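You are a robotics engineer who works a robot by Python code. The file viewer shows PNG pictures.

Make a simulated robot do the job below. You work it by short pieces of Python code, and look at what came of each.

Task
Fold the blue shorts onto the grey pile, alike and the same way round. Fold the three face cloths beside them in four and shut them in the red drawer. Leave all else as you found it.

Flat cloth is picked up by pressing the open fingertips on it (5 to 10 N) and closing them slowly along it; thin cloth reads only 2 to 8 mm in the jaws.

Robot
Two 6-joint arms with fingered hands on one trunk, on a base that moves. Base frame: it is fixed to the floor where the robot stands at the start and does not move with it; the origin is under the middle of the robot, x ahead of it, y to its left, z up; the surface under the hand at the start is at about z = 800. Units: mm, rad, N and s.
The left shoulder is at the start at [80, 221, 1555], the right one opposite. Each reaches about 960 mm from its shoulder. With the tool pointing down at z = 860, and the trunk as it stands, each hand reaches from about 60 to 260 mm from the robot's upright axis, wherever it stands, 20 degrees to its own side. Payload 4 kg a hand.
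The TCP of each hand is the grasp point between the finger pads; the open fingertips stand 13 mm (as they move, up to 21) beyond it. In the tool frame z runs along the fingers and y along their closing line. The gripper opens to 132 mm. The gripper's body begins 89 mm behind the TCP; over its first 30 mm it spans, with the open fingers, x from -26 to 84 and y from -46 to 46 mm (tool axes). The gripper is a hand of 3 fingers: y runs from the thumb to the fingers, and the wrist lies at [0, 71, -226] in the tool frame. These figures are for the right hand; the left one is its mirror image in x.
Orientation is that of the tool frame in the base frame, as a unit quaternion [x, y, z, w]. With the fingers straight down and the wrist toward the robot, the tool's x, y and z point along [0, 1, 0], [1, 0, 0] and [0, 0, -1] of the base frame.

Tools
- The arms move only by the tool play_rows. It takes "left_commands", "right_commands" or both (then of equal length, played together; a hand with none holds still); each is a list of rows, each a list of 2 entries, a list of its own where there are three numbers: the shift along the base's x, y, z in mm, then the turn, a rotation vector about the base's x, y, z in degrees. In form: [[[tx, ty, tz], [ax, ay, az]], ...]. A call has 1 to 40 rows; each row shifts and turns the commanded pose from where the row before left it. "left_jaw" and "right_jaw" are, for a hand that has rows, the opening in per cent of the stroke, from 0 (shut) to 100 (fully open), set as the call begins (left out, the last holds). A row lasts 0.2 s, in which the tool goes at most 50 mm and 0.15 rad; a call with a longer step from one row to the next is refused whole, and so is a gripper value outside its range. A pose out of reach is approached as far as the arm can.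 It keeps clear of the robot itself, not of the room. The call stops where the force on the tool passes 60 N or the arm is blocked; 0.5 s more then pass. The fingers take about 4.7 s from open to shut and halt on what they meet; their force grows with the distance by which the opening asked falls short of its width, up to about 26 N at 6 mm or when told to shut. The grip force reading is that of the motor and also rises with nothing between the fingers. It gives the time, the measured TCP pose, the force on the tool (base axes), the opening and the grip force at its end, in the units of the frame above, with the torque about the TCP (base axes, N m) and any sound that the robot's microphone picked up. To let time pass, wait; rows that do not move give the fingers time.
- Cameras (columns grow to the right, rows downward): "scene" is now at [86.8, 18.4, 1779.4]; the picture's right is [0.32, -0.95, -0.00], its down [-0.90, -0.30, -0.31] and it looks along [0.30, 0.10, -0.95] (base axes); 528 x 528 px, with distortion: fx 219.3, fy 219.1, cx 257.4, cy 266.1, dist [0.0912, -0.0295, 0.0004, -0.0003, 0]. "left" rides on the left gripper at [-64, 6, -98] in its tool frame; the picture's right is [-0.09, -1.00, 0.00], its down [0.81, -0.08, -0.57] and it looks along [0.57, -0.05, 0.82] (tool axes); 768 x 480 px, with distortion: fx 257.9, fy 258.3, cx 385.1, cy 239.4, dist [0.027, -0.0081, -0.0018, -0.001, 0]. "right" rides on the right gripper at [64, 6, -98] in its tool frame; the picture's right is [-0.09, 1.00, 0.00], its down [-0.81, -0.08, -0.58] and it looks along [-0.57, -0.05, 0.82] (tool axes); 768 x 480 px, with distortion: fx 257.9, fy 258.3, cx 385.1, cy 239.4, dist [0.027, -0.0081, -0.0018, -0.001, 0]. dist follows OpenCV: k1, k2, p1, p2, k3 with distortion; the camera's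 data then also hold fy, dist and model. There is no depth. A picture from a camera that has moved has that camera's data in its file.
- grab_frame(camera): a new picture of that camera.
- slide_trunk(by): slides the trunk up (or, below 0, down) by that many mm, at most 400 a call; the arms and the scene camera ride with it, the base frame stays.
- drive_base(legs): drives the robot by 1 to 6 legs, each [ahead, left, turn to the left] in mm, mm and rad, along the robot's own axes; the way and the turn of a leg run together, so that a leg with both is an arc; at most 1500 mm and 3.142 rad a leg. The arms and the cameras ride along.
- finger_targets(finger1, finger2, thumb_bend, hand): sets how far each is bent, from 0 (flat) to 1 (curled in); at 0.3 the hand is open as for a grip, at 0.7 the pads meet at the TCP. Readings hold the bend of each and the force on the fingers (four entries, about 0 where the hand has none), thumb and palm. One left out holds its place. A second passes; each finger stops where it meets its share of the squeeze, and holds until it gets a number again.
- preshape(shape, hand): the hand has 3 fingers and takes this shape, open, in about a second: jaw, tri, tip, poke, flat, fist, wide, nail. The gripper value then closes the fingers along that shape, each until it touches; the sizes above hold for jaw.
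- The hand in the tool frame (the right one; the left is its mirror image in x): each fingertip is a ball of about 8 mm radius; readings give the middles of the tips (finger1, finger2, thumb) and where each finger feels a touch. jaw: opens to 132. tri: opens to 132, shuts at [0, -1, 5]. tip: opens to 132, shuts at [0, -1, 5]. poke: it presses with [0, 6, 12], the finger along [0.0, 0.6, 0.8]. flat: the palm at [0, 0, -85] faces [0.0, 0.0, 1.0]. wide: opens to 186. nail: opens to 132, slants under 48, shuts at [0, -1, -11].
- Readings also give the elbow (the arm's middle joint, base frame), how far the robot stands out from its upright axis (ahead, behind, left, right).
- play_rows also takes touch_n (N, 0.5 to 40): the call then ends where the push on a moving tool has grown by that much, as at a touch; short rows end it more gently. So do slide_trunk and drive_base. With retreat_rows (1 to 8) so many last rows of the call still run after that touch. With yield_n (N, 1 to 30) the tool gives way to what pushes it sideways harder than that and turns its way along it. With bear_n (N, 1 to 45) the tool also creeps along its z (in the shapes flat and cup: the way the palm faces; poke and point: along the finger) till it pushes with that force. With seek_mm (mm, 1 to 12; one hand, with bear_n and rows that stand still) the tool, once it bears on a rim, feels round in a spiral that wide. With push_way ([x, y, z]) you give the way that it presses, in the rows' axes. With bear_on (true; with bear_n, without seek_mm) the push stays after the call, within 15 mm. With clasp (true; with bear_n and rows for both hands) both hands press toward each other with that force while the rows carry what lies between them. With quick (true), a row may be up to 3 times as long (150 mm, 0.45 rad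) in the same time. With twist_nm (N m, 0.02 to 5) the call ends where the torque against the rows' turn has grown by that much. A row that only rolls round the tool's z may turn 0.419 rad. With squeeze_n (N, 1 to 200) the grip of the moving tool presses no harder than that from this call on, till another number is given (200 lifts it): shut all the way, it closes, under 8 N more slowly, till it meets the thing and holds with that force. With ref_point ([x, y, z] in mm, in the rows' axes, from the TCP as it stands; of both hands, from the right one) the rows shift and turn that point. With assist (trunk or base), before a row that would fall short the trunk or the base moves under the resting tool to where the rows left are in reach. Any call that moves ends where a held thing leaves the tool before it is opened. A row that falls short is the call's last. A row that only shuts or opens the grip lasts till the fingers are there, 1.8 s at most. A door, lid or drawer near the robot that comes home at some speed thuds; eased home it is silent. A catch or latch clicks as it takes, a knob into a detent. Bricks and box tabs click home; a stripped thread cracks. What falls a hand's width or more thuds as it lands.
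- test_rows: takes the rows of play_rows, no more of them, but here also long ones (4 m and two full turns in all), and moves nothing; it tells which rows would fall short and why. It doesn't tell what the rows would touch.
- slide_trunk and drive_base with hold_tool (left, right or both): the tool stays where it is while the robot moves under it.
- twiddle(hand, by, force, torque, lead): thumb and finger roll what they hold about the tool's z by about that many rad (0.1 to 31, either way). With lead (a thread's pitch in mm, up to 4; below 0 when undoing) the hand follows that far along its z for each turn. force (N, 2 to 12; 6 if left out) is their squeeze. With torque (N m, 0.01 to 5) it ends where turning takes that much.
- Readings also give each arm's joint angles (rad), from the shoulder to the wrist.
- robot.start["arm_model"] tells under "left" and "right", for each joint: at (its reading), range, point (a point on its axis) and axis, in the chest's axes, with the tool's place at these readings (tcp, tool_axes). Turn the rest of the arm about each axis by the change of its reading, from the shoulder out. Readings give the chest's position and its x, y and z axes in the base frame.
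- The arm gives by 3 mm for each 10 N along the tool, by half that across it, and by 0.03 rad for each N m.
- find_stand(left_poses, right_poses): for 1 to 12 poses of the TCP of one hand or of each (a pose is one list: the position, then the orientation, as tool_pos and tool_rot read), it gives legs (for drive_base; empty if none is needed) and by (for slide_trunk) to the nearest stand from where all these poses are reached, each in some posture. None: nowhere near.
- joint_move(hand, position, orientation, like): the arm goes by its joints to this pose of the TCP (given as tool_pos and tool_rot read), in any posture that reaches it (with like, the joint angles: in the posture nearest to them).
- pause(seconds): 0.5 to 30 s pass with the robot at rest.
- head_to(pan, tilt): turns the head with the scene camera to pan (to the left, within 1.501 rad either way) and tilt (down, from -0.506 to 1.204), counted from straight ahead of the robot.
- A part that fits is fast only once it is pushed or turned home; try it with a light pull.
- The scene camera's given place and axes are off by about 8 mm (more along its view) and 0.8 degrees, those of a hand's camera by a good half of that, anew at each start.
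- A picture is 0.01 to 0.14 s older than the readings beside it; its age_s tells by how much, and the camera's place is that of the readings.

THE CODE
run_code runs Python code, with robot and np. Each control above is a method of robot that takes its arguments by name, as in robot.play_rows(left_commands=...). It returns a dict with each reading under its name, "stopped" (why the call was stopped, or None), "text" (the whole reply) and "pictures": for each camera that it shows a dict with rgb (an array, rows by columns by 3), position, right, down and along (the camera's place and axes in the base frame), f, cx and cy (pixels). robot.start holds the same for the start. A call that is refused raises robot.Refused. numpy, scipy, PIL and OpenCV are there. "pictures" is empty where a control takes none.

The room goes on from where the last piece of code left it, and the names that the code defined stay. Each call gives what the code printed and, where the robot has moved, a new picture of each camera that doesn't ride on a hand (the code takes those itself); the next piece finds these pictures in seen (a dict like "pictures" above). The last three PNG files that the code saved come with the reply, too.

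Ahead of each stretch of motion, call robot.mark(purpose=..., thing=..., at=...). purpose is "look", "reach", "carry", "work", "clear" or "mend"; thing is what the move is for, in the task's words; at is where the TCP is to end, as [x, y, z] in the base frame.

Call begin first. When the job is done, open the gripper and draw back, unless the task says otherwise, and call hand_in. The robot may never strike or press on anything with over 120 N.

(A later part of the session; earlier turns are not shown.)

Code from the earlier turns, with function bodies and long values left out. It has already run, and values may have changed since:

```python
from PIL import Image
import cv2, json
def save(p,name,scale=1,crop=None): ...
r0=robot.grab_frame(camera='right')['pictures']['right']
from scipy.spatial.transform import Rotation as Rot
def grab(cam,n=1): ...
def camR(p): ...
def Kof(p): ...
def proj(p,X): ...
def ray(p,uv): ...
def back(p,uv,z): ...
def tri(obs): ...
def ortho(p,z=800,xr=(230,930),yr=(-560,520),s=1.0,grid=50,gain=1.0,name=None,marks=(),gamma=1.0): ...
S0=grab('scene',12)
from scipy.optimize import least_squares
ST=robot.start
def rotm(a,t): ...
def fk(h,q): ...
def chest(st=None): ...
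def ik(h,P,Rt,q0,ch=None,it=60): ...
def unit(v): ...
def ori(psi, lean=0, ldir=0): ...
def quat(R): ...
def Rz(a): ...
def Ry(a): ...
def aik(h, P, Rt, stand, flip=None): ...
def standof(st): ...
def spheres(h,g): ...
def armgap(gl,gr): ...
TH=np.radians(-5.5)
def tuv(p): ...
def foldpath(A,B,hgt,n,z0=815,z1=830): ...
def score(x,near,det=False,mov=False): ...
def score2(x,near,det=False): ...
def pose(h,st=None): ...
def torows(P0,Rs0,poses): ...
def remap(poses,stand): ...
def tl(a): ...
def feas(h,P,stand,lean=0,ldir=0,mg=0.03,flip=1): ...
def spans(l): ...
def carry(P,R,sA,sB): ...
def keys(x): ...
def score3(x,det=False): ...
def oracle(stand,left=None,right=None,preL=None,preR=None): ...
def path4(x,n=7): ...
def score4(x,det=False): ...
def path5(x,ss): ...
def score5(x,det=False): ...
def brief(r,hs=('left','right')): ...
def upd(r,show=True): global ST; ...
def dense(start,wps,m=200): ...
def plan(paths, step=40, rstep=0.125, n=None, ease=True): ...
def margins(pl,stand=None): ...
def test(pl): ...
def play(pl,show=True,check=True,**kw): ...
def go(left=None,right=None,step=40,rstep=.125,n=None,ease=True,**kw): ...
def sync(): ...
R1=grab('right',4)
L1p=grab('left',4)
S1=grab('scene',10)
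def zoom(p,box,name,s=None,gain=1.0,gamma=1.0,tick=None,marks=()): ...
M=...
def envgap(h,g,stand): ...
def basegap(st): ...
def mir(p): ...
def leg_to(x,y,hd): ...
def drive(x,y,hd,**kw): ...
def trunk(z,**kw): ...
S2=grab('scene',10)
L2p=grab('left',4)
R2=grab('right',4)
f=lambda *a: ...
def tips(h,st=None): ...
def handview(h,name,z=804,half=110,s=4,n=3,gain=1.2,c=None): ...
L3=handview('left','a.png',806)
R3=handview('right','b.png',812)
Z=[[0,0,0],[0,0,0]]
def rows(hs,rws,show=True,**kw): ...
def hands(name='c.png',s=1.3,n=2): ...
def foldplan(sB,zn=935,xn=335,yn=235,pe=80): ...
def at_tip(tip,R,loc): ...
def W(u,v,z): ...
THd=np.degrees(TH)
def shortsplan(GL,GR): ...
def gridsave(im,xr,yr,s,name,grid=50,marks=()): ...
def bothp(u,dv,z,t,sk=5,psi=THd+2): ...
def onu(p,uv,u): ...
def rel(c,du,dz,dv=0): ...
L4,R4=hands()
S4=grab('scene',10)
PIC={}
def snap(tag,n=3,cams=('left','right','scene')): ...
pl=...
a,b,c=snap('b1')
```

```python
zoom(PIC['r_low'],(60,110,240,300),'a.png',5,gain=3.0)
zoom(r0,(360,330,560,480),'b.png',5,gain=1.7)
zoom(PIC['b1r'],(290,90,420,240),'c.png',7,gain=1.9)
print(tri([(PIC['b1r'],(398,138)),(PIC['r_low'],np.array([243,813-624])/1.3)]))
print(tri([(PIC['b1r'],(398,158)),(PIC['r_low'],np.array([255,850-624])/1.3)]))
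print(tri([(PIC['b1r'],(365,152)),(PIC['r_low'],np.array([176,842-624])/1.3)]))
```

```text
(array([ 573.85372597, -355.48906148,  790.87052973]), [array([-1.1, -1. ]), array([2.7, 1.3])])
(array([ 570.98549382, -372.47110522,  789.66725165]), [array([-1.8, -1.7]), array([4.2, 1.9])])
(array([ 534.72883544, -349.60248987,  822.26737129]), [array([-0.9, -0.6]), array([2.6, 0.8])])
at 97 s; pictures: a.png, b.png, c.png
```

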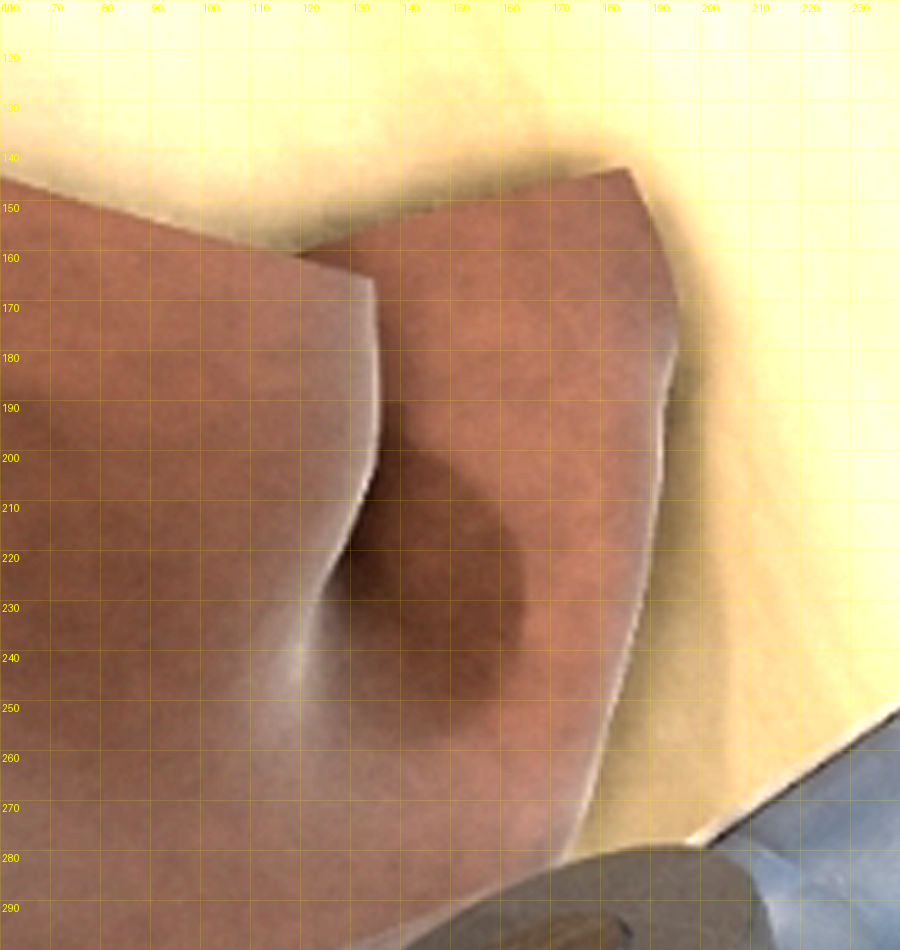

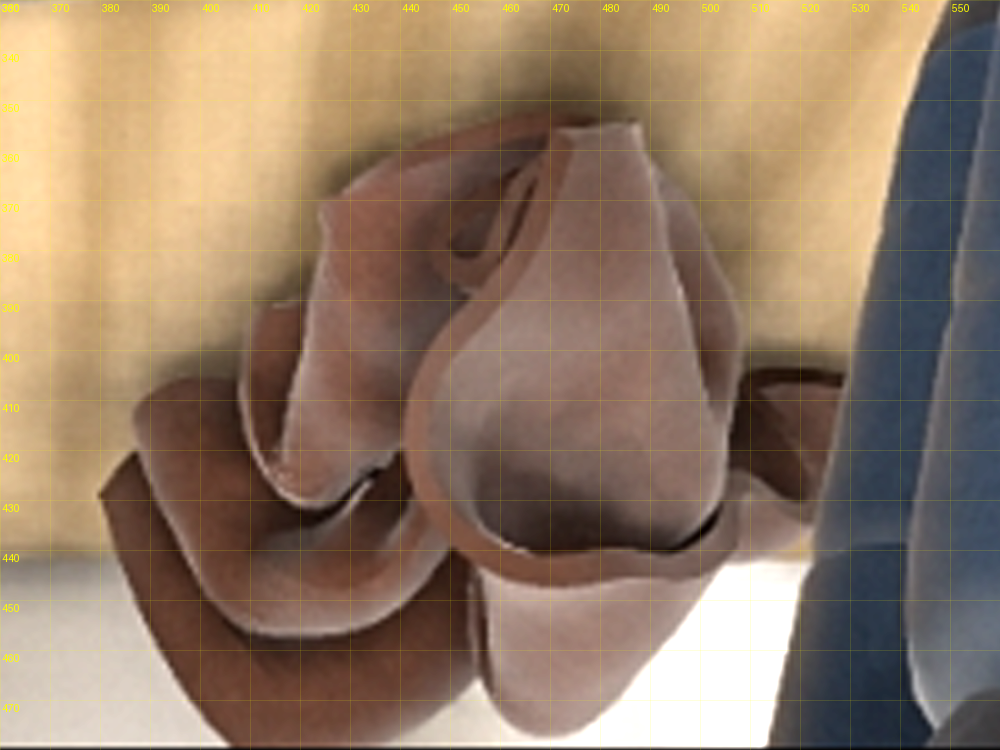

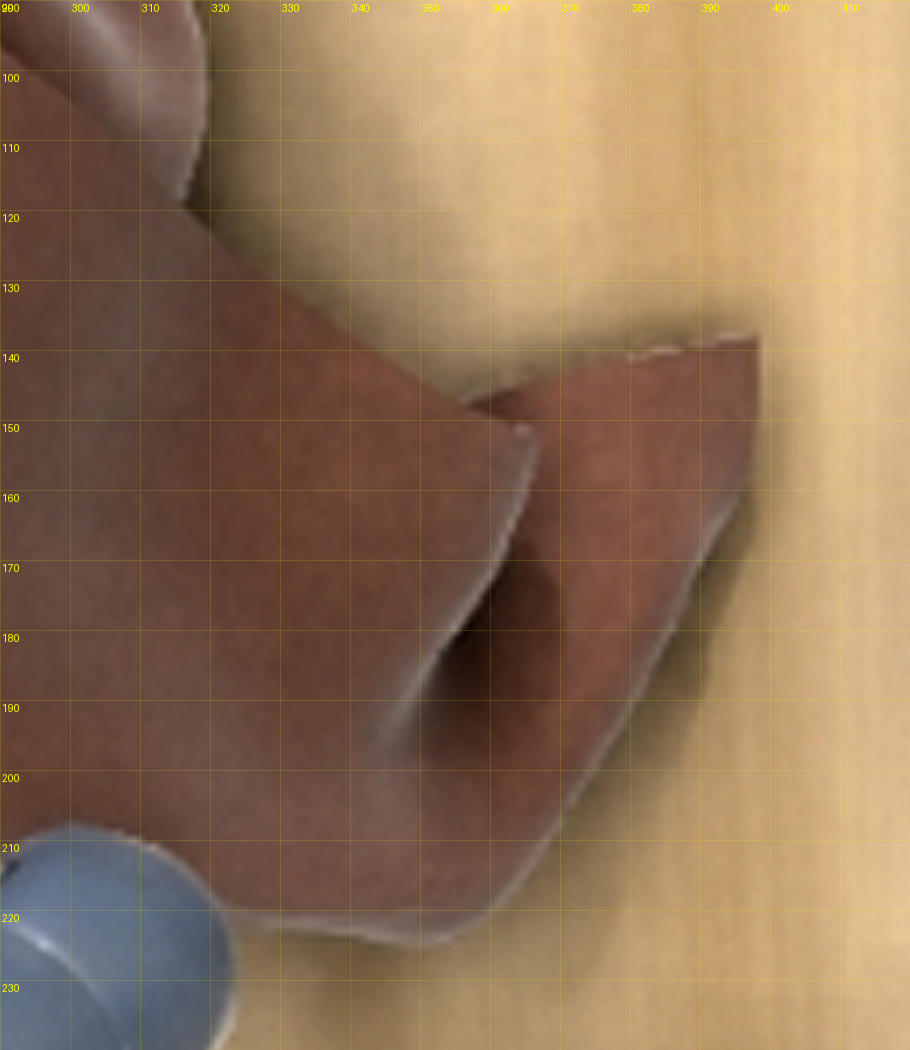

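```python
def ballimg(p,T,box,s=4,gain=1.4):
    x0,y0,x1,y1=box
    M=np.array([[s,0,-x0*s],[0,s,-y0*s]],float)
    im=cv2.warpAffine(p['rgb'],M,(int((x1-x0)*s),int((y1-y0)*s)),flags=cv2.INTER_CUBIC);im=np.clip(im*gain,0,255).astype(np.uint8)
    for c in T:
        d=unit(c-p['position']);a=unit(np.cross(d,[.3,.2,1]));b=np.cross(d,a)
        t=np.linspace(0,2*np.pi,40)[:,None];uv=(proj(p,c+8*(a*np.cos(t)+b*np.sin(t)))-[x0,y0])*s
        for q in uv: cv2.circle(im,(int(q[0]),int(q[1])),1,(255,0,0),-1)
    return im
A=ballimg(PIC['b1r'],tips('right'),(250,150,520,290));B=ballimg(PIC['b1l'],tips('left'),(250,150,520,290),gain=1.8)
Image.fromarray(np.vstack([A,B])).save('a.png')
print(proj(PIC['b1r'],tips('right')).round(1),proj(PIC['b1l'],tips('left')).round(1))
```

```text
[[454.8 197. ]
 [450.8 241.3]
 [316.4 232.9]] [[301.8 193.2]
 [309.9 237.5]
 [467.2 233. ]]
at 97 s; pictures: a.png
```

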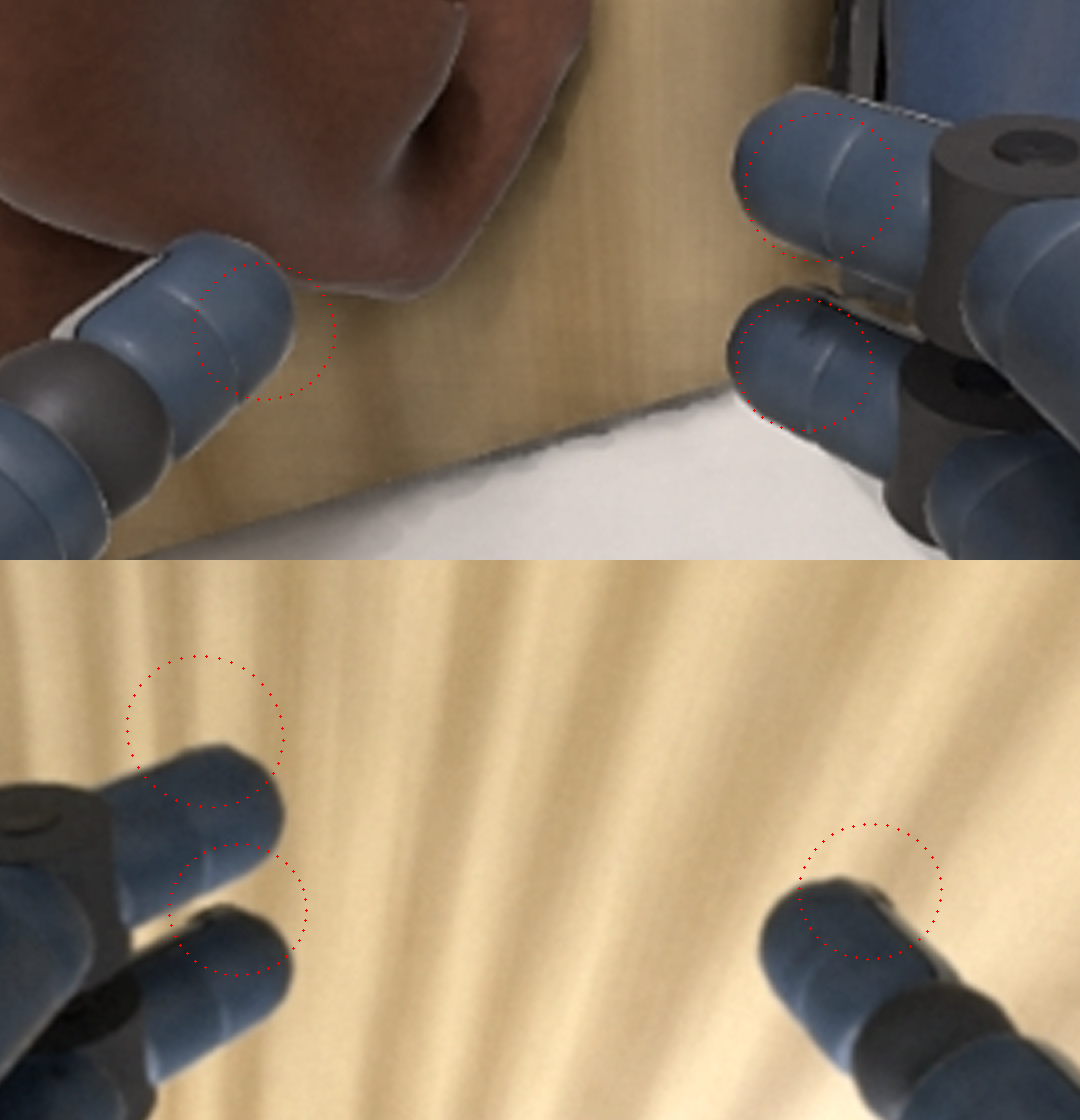

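```python
def fix(p,x):
    R=camR(p);q=dict(p);q['position']=p['position']+R.T@x[:3];R2_=Rot.from_rotvec(x[3:6]).as_matrix()@R
    q['right'],q['down'],q['along']=R2_;return q
known=[('right',PIC['b1r'],X,uv) for X,uv in zip(tips('right'),[(452.5,192.5),(449,239),(305.5,226.5)])]+[('left',PIC['b1l'],X,uv) for X,uv in zip(tips('left'),[(302,215),(305.5,253),(458,247)])]
tracks=[([('scene',S0,a),('right',R1,b)],800 if k=='table corner' else None) for k,(a,b) in M.items() if k not in('grey hem low','grey low NL')]
tracks+=[([('right',PIC['b1r'],(398,138)),('right',PIC['r_low'],(185.3,143.8)),('right',R1,(278,318.3)),('scene',S0,(367,262))],806),
 ([('right',PIC['b1r'],(365,151)),('right',PIC['r_low'],(134.3,166))],None),
 ([('left',L2p,f(1040,428)),('left',L1p,np.array([709,259])/1.5),('scene',S1,proj(S1,[470,101,803])),('scene',S2,proj(S2,[471,100,803]))],805),
 ([('left',L2p,f(833,607)),('left',L1p,np.array([680,467])/1.5),('scene',S1,proj(S1,[283,82,803]))],805),
 ([('left',L2p,f(452,410)),('scene',S2,proj(S2,[315,430,803]))],807),
 ([('left',L2p,f(425,408)),('scene',S2,proj(S2,[298,442,803]))],800),
 ([('left',L1p,np.array([957,511])/1.5),('right',r0,np.array([348,545])/1.6),('scene',S1,proj(S1,[257,-197,803]))],806),
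 ([('right',R2,f(632,170)),('scene',S1,proj(S1,[784,267,803]))],None)]
tracks[-2][0].pop(1)
X0=np.array([tri([(p,uv) for c,p,uv in t])[0] for t,z in tracks]);CI={'left':0,'right':1,'scene':2}
def res(x):
    C=x[:18].reshape(3,6);X=x[18:].reshape(-1,3);r=[]
    for c,p,P,uv in known: r+=list((proj(fix(p,C[CI[c]]),P)-uv)/2.0)
    for (t,z),P in zip(tracks,X):
        for c,p,uv in t: r+=list((proj(fix(p,C[CI[c]]),P)-uv)/(1.2 if c!='scene' else .7))
        if z: r.append((P[2]-z)/2.5)
    r+=list((C/np.array([[4,4,4,.007,.007,.007]]*2+[[5,5,7,.011,.011,.011]])).ravel());return np.array(r)
o=least_squares(res,np.r_[np.zeros(18),X0.ravel()],loss='soft_l1');CAL=dict(zip(CI,o.x[:18].reshape(3,6)))
for c in CAL: print(c,CAL[c][:3].round(1),np.degrees(CAL[c][3:]).round(2))
print(np.sqrt((o.fun**2).mean()),o.fun[:12].round(1));X=o.x[18:].reshape(-1,3);print(np.c_[tuv(X),X[:,2]].round())
_grab=grab
def grab(cam,n=1): return fix(_grab(cam,n),CAL[cam])
for k in list(PIC): PIC[k]=fix(PIC[k],CAL[{'l':'left','r':'right','s':'scene','w':'right'}[k[-1]]])
r0c,R1c,R2c,R3c=[fix(p,CAL['right']) for p in (r0,R1,R2,R3)];S0c=fix(S0,CAL['scene'])
zoom(PIC['b1s'],(295,262,355,315),'a.png',16,gain=3)
```

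```text
left [ 2.2 -7.9 -6.8] [ 0.09 -0.17  0.08]
right [2.3 1.3 6.5] [ 0.05 -0.2   0.24]
scene [ 1.3 -0.3 -2.6] [-0.16 -0.09 -0.43]
0.5133194318380538 [ 0.1 -0.6 -0.3 -0.2  0.4  1.2 -0.5 -1.2  1.6 -0.3 -0.2  0.9]
[[ 702. -457.  903.]
 [ 706. -131.  896.]
 [ 705. -361.  903.]
 [ 397. -463.  897.]
 [ 623. -463.  901.]
 [ 694. -453.  800.]
 [ 673. -328.  819.]
 [ 672. -138.  817.]
 [ 487.  -79.  812.]
 [ 608. -433.  810.]
 [ 338. -325.  806.]
 [ 305. -326.  826.]
 [ 199.  118.  803.]
 [  12.   83.  804.]
 [  12.  433.  807.]
 [  -2.  446.  799.]
 [  11. -199.  807.]
 [ 495.  312.  808.]]
at 97 s; pictures: a.png
```

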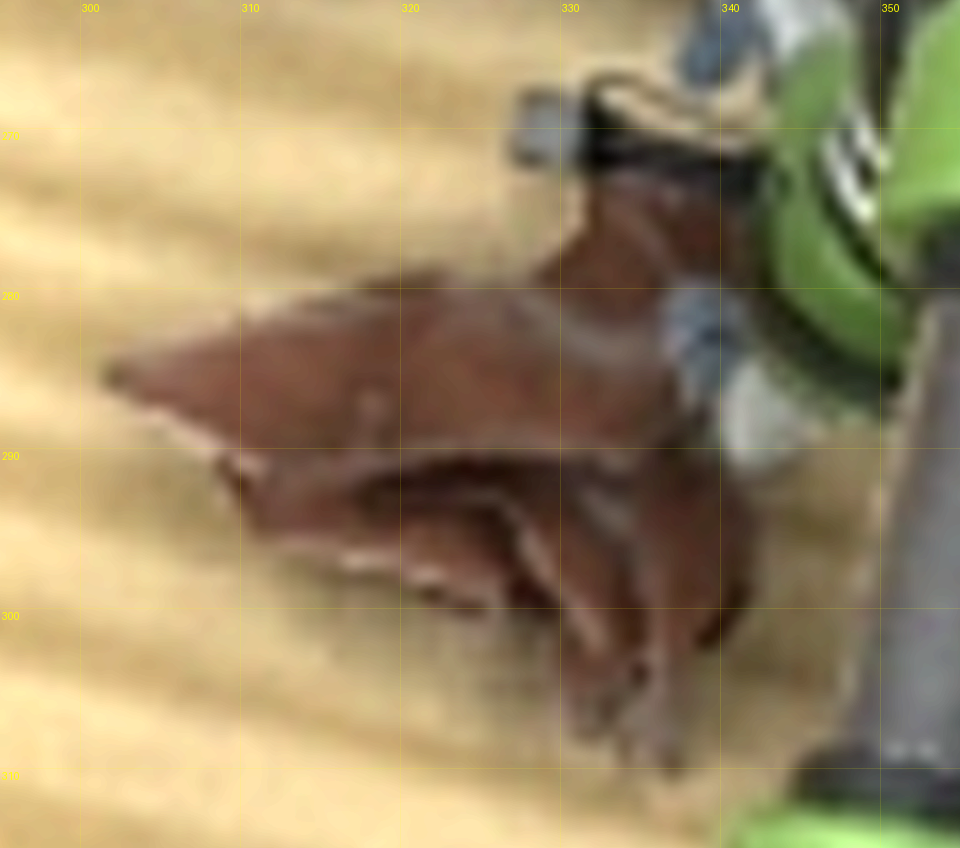

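```python
robot.mark(purpose='reach',thing='brown face cloth',at=[485,-250,910])
go(right=[((488,-255,912),ori(0,15,0))])
a,b,c=snap('b2')
zoom(b,(100,20,520,330),'a.png',3,gain=1.8)
```

```text
{'right': {'jm': 0.02, 'tab': 184, 'wall': 80, 'dq': 0.08}, 'gap': 136, 'n': 5}
t 98.4 stopped: None | stand [136.2, -44.6, -0.2, 1570.0]
  left [478.5, 61.3, 948.6] F [-0.9, -1.9, 1.2] gap 59.2 grip 0.0 ff [0.0, 0.1, 0.0, 0.0, 0.0, 0.0] q [-0.305, -0.506, 0.0, 2.059, 0.087, -1.703, 0.513]
  right [486.7, -255.4, 909.2] F [-0.5, 0.0, 0.4] gap 46.9 grip 0.1 ff [0.0, 0.1, 0.0, 0.1, 0.0, 0.0] q [-0.269, -0.134, 0.0, 1.677, 0.033, -1.979, 0.075]
  > right joints allow a turn about the tool's z of: [2.793, -2.967]
at 98 s; pictures: scene, a.png
```

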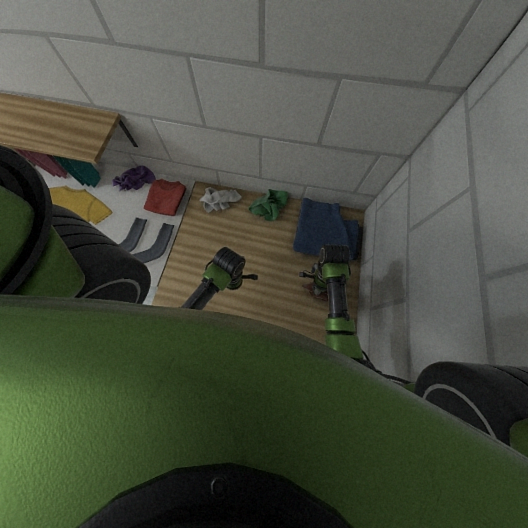

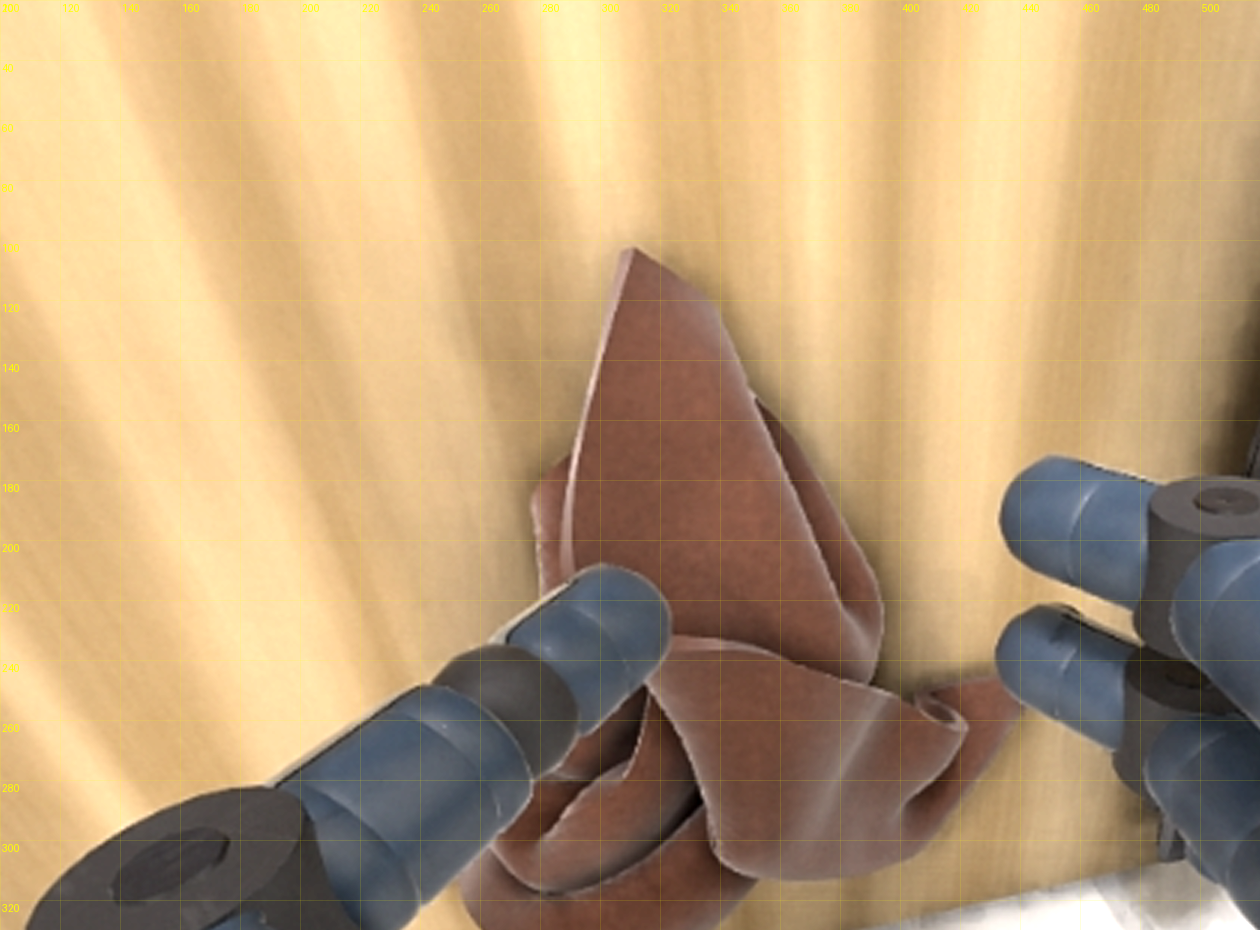

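```python
b1,b2,rl=PIC['b1r'],PIC['b2r'],PIC['r_low'];sc=PIC['b1s']
print('L tip',tri([(b2,(310.5,102)),(r0c,(472,356.5)),(sc,(301,285.5))]))
print('L tip2',tri([(b2,(338,122)),(r0c,(487.5,355.5))]))
print('wave',tri([(b2,(422,261)),(b1,(365,151)),(rl,(134.3,166))]))
print('far tip',tri([(b1,(398,138)),(rl,(185.3,143.8)),(R1c,(278,318.3))]))
print('fold end',tri([(b2,(388,246)),(b1,(315,119))]))
def pair(ps,z,xr,yr,s,name,gain=1.8,marks=(),grid=20):
    ims=[]
    for p in ps:
        gridsave(ortho(p,z,xr=xr,yr=yr,s=s,gain=gain),xr,yr,s,'tmp.jpg',grid,marks);ims.append(np.array(Image.open('tmp.jpg')))
    Image.fromarray(np.hstack(ims)).save(name)
pair([b1,b2],808,(380,600),(-430,-200),3.0,'a.png')
```

```text
L tip (array([ 470.67410257, -214.27653133,  826.41461447]), [array([-0.1,  1. ]), array([2.1, 0.2]), array([-0.1,  0.3])])
L tip2 (array([ 485.24624629, -227.53392207,  818.30652272]), [array([ 0.4, -0.2]), array([-0.4,  0.1])])
wave (array([ 536.91300324, -352.52144184,  828.29819705]), [array([-0.6,  0.1]), array([0.6, 0.3]), array([-0.3, -1. ])])
far tip (array([ 569.74537771, -356.04375551,  806.97679461]), [array([-1.1,  0.1]), array([ 0.8, -0.3]), array([ 0.4, -0. ])])
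fold end (array([ 507.61579598, -324.35012794,  830.97474853]), [array([ 1.4, -0.6]), array([-1.8,  0.9])])
at 98 s; pictures: a.png
```

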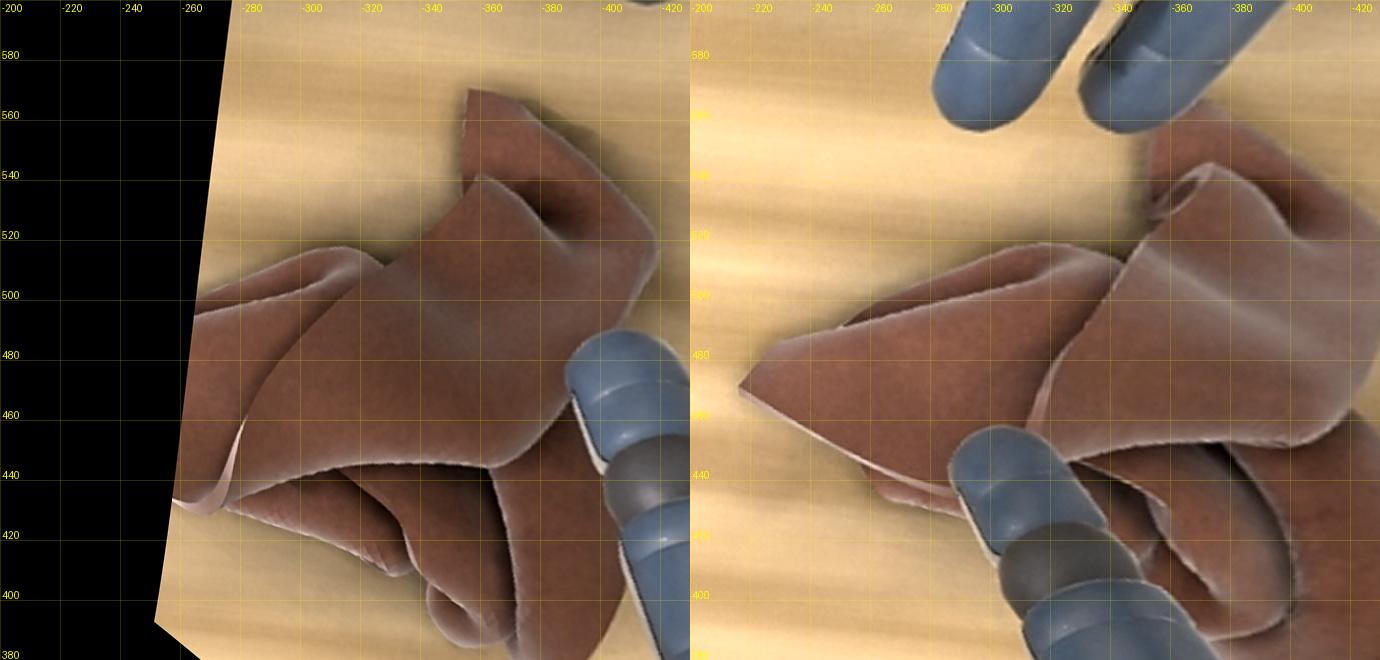

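```python
L2c=fix(L2p,CAL['left']);L3c=fix(L3,CAL['left']);L1c=fix(L1p,CAL['left'])
print('rack foot',back(L2c,f(80,415),0).round(),back(L3c,(35,297),0).round(),back(L3c,(322,330),0).round(),'cart',back(L3c,(345,385),0).round(),back(L3c,(425,392),0).round())
def envgap(h,g,stand):
    a,ra=spheres(h,g); uv=tuv(a)
    tb=np.hypot(np.maximum(-uv[:,0]-20,0),np.maximum(a[:,2]-800,0))-ra
    wall=np.minimum(uv[:,1]+458-ra,702-uv[:,0]-ra)
    c=(a-np.array([stand[0],stand[1],0]))@Rz(stand[2])
    body=np.hypot(c[:,0]+30,c[:,1])-95-ra
    return min(tb[:13].min(),tb[16]), wall.min(), body[3:].min()
print('edge pt',tri([(b2,(289,200)),(r0c,(448,395))]), tri([(b2,(299,145)),(r0c,(465,378))]))
G1=np.array([469,-233,829.]);RG1=ori(-25,30,-25)
pre=(G1-RG1[:,2]*55,RG1)
pl=plan({'left':[((450,-70,925),ori(-12,30,-12)),pre],'right':[((545,-340,1010),ori(0,45,0)),((620,-370,1080),ori(10,65,10))]})
print(margins(pl),test(pl))
```

```text
rack foot [-824. 1354.    0.] [-775. 2083.    0.] [-925.  639.    0.] cart [-1562.   501.     0.] [-1613.   -98.    -0.]
edge pt (array([ 447.20294002, -265.57189152,  833.11505171]), [array([ 6.3, -3.5]), array([-4.7,  2.2])]) (array([ 460.96798781, -233.42272018,  833.78988508]), [array([ 3.8, -1.9]), array([-3.,  1.])])
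{'left': {'jm': 0.3, 'tab': 136, 'wall': 182, 'dq': 0.11}, 'right': {'jm': 0.04, 'tab': 193, 'wall': 25, 'dq': 0.09}, 'gap': 93, 'n': 11} every row is in reach
at 98 s; pictures: scene
```

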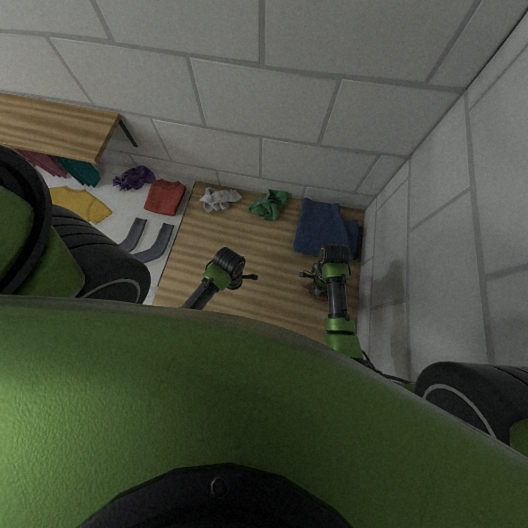

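```python
robot.mark(purpose='reach',thing='brown face cloth, corner',at=G1.tolist())
go(left=[((450,-70,925),ori(-12,30,-12)),pre],right=[((545,-335,975),ori(3,42,3)),((600,-368,1020),ori(10,62,10))],left_jaw=28)
a,b,c=snap('b3')
def tipsat(h,P,R): return np.array(P)+np.array(ST[h+'_fingertips'])@R.T
zoom(a,(220,60,560,330),'a.png',3.5,gain=2.2,marks=proj(a,np.vstack([tipsat('left',G1,RG1),[[471,-214,826],[485,-228,818]]])))
print(tipsat('left',G1,RG1).round())
```

```text
{'left': {'jm': 0.3, 'tab': 136, 'wall': 182, 'dq': 0.12}, 'right': {'jm': 0.05, 'tab': 190, 'wall': 27, 'dq': 0.1}, 'gap': 82, 'n': 10}
t 101.5 stopped: None | stand [136.6, -46.2, -0.2, 1570.0]
  left [442.9, -220.2, 874.7] F [1.1, -0.5, 1.7] gap 36.1 grip 0.0 ff [0.0, 0.0, 0.1, 0.0, 0.0, 0.1] q [-0.993, 0.024, 0.0, 1.391, 0.124, -1.548, 0.749]
  right [599.0, -369.2, 1016.7] F [-1.3, -0.4, 2.7] gap 46.9 grip 0.1 ff [0.0, 0.1, 0.0, 0.0, 0.0, 0.0] q [0.222, -0.239, 0.0, 1.89, 0.22, -1.339, -0.618]
  > left joints allow a turn about the tool's z of: [3.84, -1.745]
  > right joints allow a turn about the tool's z of: [3.84, -1.745]
[[ 487. -254.  837.]
 [ 497. -233.  837.]
 [ 448. -223.  812.]]
at 102 s; pictures: scene, a.png
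```

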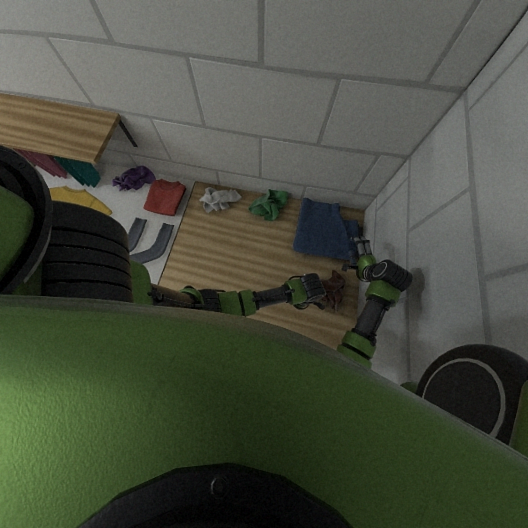

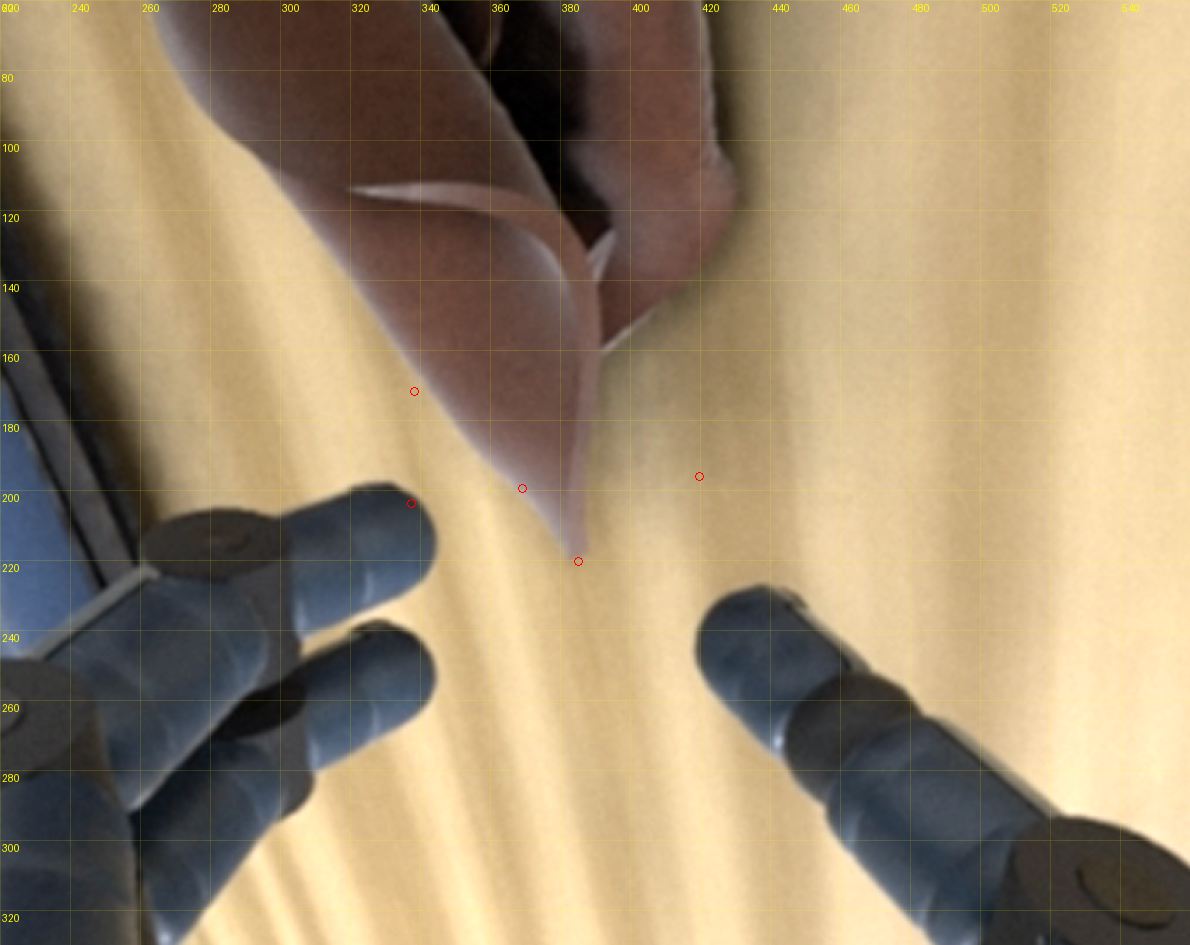

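```python
go(left=[(G1+[-1,0,1],RG1)],step=16,show=False)
rows(['left'],[Z]*8,left_jaw=0)
a,b,c=snap('b4');zoom(a,(220,60,560,330),'a.png',3,gain=2.2);print(ST['left_fingertips'])
```

```text
{'left': {'jm': 0.47, 'tab': 90, 'wall': 172, 'dq': 0.06}, 'gap': 55, 'n': 6}
t 106.6 stopped: None | stand [136.7, -46.2, -0.2, 1570.0]
  left [466.6, -231.9, 828.1] F [1.0, -0.9, 1.9] gap 0.0 grip 25.9 ff [0.1, 0.0, 0.0, 0.0, 0.1, 0.1] q [-0.949, 0.131, 0.0, 1.121, 0.12, -1.388, 0.686]
  right [598.6, -368.3, 1016.9] F [-1.0, -0.3, 2.8] gap 46.9 grip 0.0 ff [0.1, 0.1, 0.0, 0.0, 0.1, 0.0] q [0.22, -0.241, 0.0, 1.892, 0.22, -1.339, -0.614]
  > left joints allow a turn about the tool's z of: [4.014, -1.92]
[[-12.6, 3.9, 5.1], [12.7, 2.2, 5.5], [-0.8, -7.3, 4.2]]
at 107 s; pictures: scene, a.png
```

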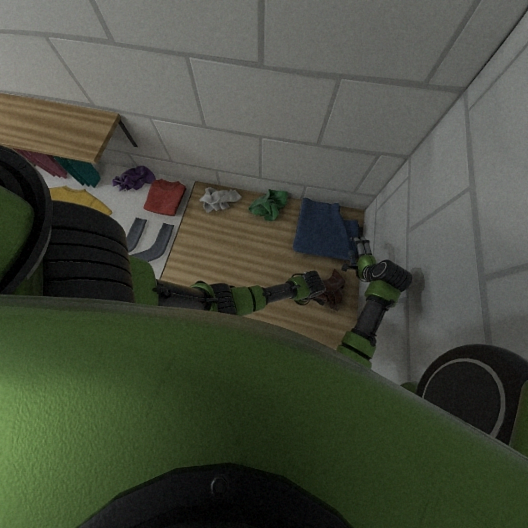

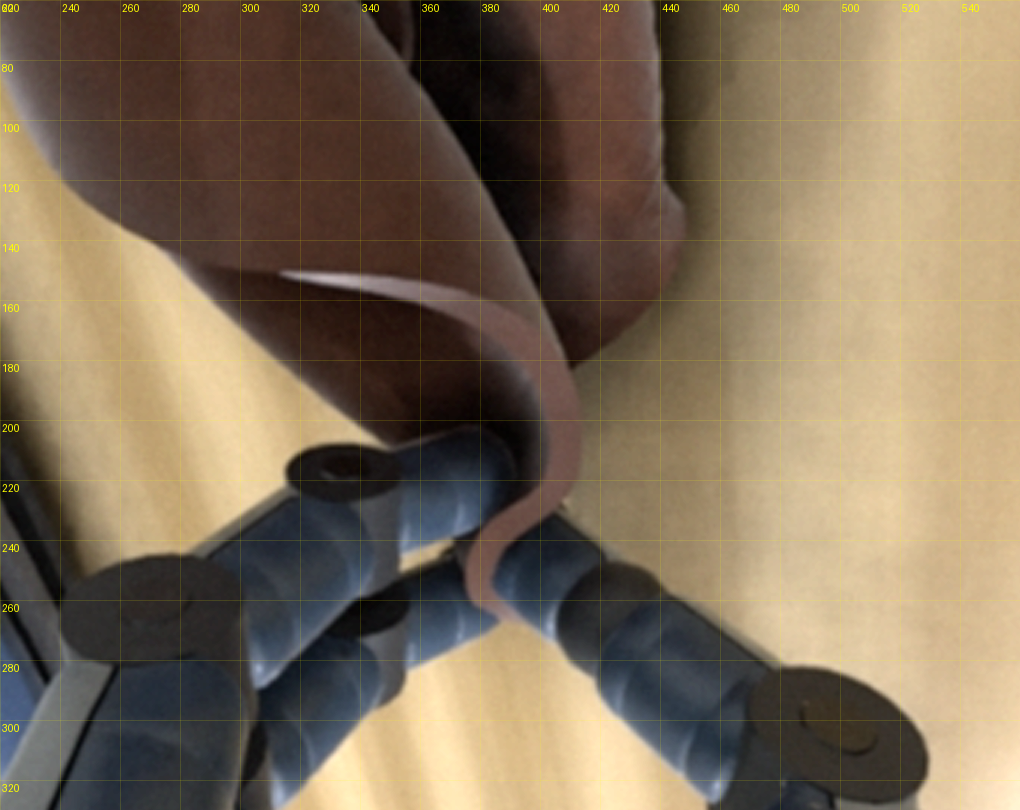

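```python
sW=(-30,100,TH,1570)
def rw(x,y,z): return np.r_[np.array(sW[:2])+Rz(TH)[:2,:2]@[x,y],z]
for x in (500,560,620):
    print(x,[(t,float(round(aik('left',rw(x,110,1240),ori(THd,t,THd),sW,1)[0][0],2))) for t in (45,60,70,80,90,100)])
def oz(zaz,zel,roll):
    # tool z at azimuth/elevation; roll 0: fingers on top of the thumb side (as ori(psi,t,psi))
    return ori(zaz,90+zel,zaz)@rotm([0,0,1],np.radians(roll))
print(oz(60,-10,90).round(2),oz(60,-10,-90).round(2))
for az in (30,45,60,75):
    print(az,[(ro,[float(round(a[0],2)) for a in aik('right',rw(560,30,990),oz(az+THd,-15,ro),sW)]) for ro in (90,60,-60,-90)])
```

```text
500 [(45, -0.38), (60, -0.04), (70, 0.13), (80, 0.15), (90, 0.21), (100, 0.29)]
560 [(45, -0.33), (60, -0.01), (70, 0.24), (80, 0.28), (90, 0.33), (100, 0.4)]
620 [(45, -0.25), (60, 0.04), (70, 0.27), (80, 0.44), (90, 0.47), (100, 0.54)]
[[ 0.09  0.87  0.49]
 [ 0.15 -0.5   0.85]
 [ 0.98  0.   -0.17]] [[-0.09 -0.87  0.49]
 [-0.15  0.5   0.85]
 [-0.98  0.   -0.17]]
30 [(90, [0.98, -0.05]), (60, [1.07, -0.03]), (-60, [1.08, -0.12]), (-90, [1.04, -0.05])]
45 [(90, [0.68, 0.0]), (60, [0.76, 0.18]), (-60, [1.05, 0.26]), (-90, [1.05, 0.04])]
60 [(90, [0.4, 0.12]), (60, [0.5, 0.38]), (-60, [1.09, -0.16]), (-90, [-0.07, 1.05])]
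75 [(90, [0.01, 0.01]), (60, [0.3, 0.3]), (-60, [0.66, 0.57]), (-90, [0.41, 0.85])]
at 107 s; pictures: none, as the robot has not moved
```

```python
robot.mark(purpose='carry',thing='brown face cloth, hang it from a corner',at=rw(560,90,1245).tolist())
sN=standof(ST)
HL=carry(rw(560,90,1245),ori(THd,80,THd),sW,sN);HR=carry(rw(440,-170,1040),oz(48+THd,-10,85),sW,sN)
print(HL[0],HR[0])
go(left=[((478,-205,930),ori(-22,42,-22)),((570,-130,1120),ori(-15,66,-15)),HL],right=[((590,-368,1025),oz(14,-26,12)),((560,-345,1035),oz(28,-17,50)),HR],step=35,right_jaw=50)
drive(-30,100,TH)
a,b,c=snap('b5')
zoom(c,(220,140,380,310),'a.png',6,gain=2.0);save(np.vstack([np.clip(a['rgb']*1.4,0,255).astype(np.uint8),b['rgb']]),'b.png',1.3)
```

```text
[ 703.41752336  -69.24883324 1245.        ] [ 534.15550801 -300.22582378 1040.        ]
{'left': {'jm': 0.29, 'tab': 101, 'wall': 177, 'dq': 0.15}, 'right': {'jm': -0.02, 'tab': 213, 'wall': -74, 'dq': 0.07}, 'gap': 65, 'n': 17}
Traceback (most recent call last):
  File "code62", line 6, in <module>
    go(left=[((478,-205,930),ori(-22,42,-22)),((570,-130,1120),ori(-15,66,-15)),HL],right=[((590,-368,1025),oz(14,-26,12)),((560,-345,1035),oz(28,-17,50)),HR],step=35,right_jaw=50)
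    ~~^^^^^^^^^^^^^^^^^^^^^^^^^^^^^^^^^^^^^^^^^^^^^^^^^^^^^^^^^^^^^^^^^^^^^^^^^^^^^^^^^^^^^^^^^^^^^^^^^^^^^^^^^^^^^^^^^^^^^^^^^^^^^^^^^^^^^^^^^^^^^^^^^^^^^^^^^^^^^^^^^^^^^^^^^^^^^^
  File "code14", line 68, in go
    print(margins(pl)); return play(pl,**kw)
                               ~~~~^^^^^^^^^
  File "code14", line 59, in play
    if 'every row is in reach' not in t: raise RuntimeError(t)
                                         ^^^^^^^^^^^^^^^^^^^^^
RuntimeError: right hand would fall short: row 17 (row 17: joint 5 at its end (1 is at the shoulder); short by 4.0 mm and 0.035 rad; the last pose is in reach with the trunk moved by -400.0 mm; with assist the robot looks for a place from which the rows are in reach)
at 107 s; pictures: scene
```

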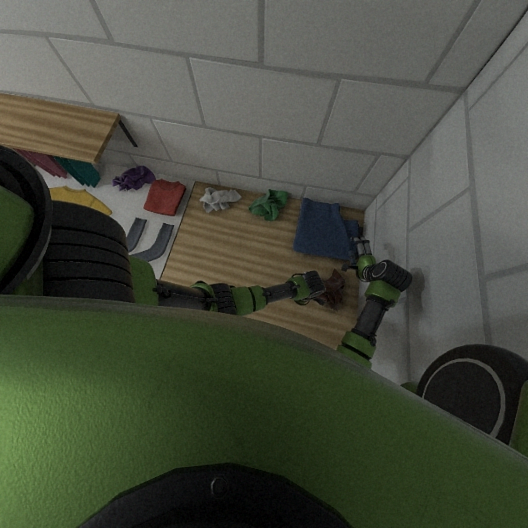

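```python
def go(left=None,right=None,step=40,rstep=.125,n=None,ease=True,wall=5,tab=15,**kw):
    pl=plan({h:w for h,w in [('left',left),('right',right)] if w},step,rstep,n,ease)
    m=margins(pl);print(m)
    for h in pl:
        if m[h]['wall']<wall or m[h]['tab']<tab: raise RuntimeError('too near the room: '+h)
    return play(pl,**kw)
go(left=[((478,-205,930),ori(-22,42,-22)),((570,-130,1120),ori(-15,66,-15)),HL],step=35)
drive(-30,100,TH)
a,b,c=snap('b5')
zoom(c,(220,140,380,310),'a.png',6,gain=2.0);save(np.vstack([np.clip(a['rgb']*1.4,0,255).astype(np.uint8),b['rgb']]),'b.png',1.3)
```

```text
{'left': {'jm': 0.29, 'tab': 101, 'wall': 177, 'dq': 0.15}, 'gap': 64, 'n': 17}
t 110.6 stopped: None | stand [137.0, -45.4, -0.2, 1570.0]
  left [703.4, -68.3, 1244.8] F [-0.9, -3.2, 2.9] gap 0.0 grip 25.8 ff [0.0, 0.0, 0.1, 0.0, 0.1, 0.1] q [-0.447, -0.112, 0.0, 2.283, -0.281, -1.529, 0.368]
  right [599.4, -367.7, 1017.3] F [-1.3, -0.4, 2.6] gap 46.9 grip 0.1 ff [0.1, 0.0, 0.1, 0.0, 0.1, 0.0] q [0.22, -0.239, 0.0, 1.892, 0.22, -1.339, -0.614]
  > left joints allow a turn about the tool's z of: [3.491, -2.094]
leg [-1.82216e+02  1.19705e+02  1.04000e-01]
t 113.3 stopped: None | stand [-22.0, 100.9, -0.107, 1570.0]
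  left [544.4, 134.1, 1244.8] F [0.1, -3.4, 2.5] gap 0.0 grip 25.8 ff [0.0, 0.0, 0.0, 0.0, 0.0, 0.0] q [-0.447, -0.11, 0.0, 2.281, -0.281, -1.529, 0.37]
  right [469.5, -174.1, 1017.0] F [-1.1, -0.4, 3.2] gap 46.9 grip 0.1 ff [0.0, 0.0, 0.0, 0.0, 0.0, 0.0] q [0.22, -0.239, 0.0, 1.892, 0.22, -1.34, -0.614]
[-22.2, 103.8, -0.107] [580.0, 290.0, 320.0, 340.0]
at 115 s; pictures: scene, a.png, b.png
```

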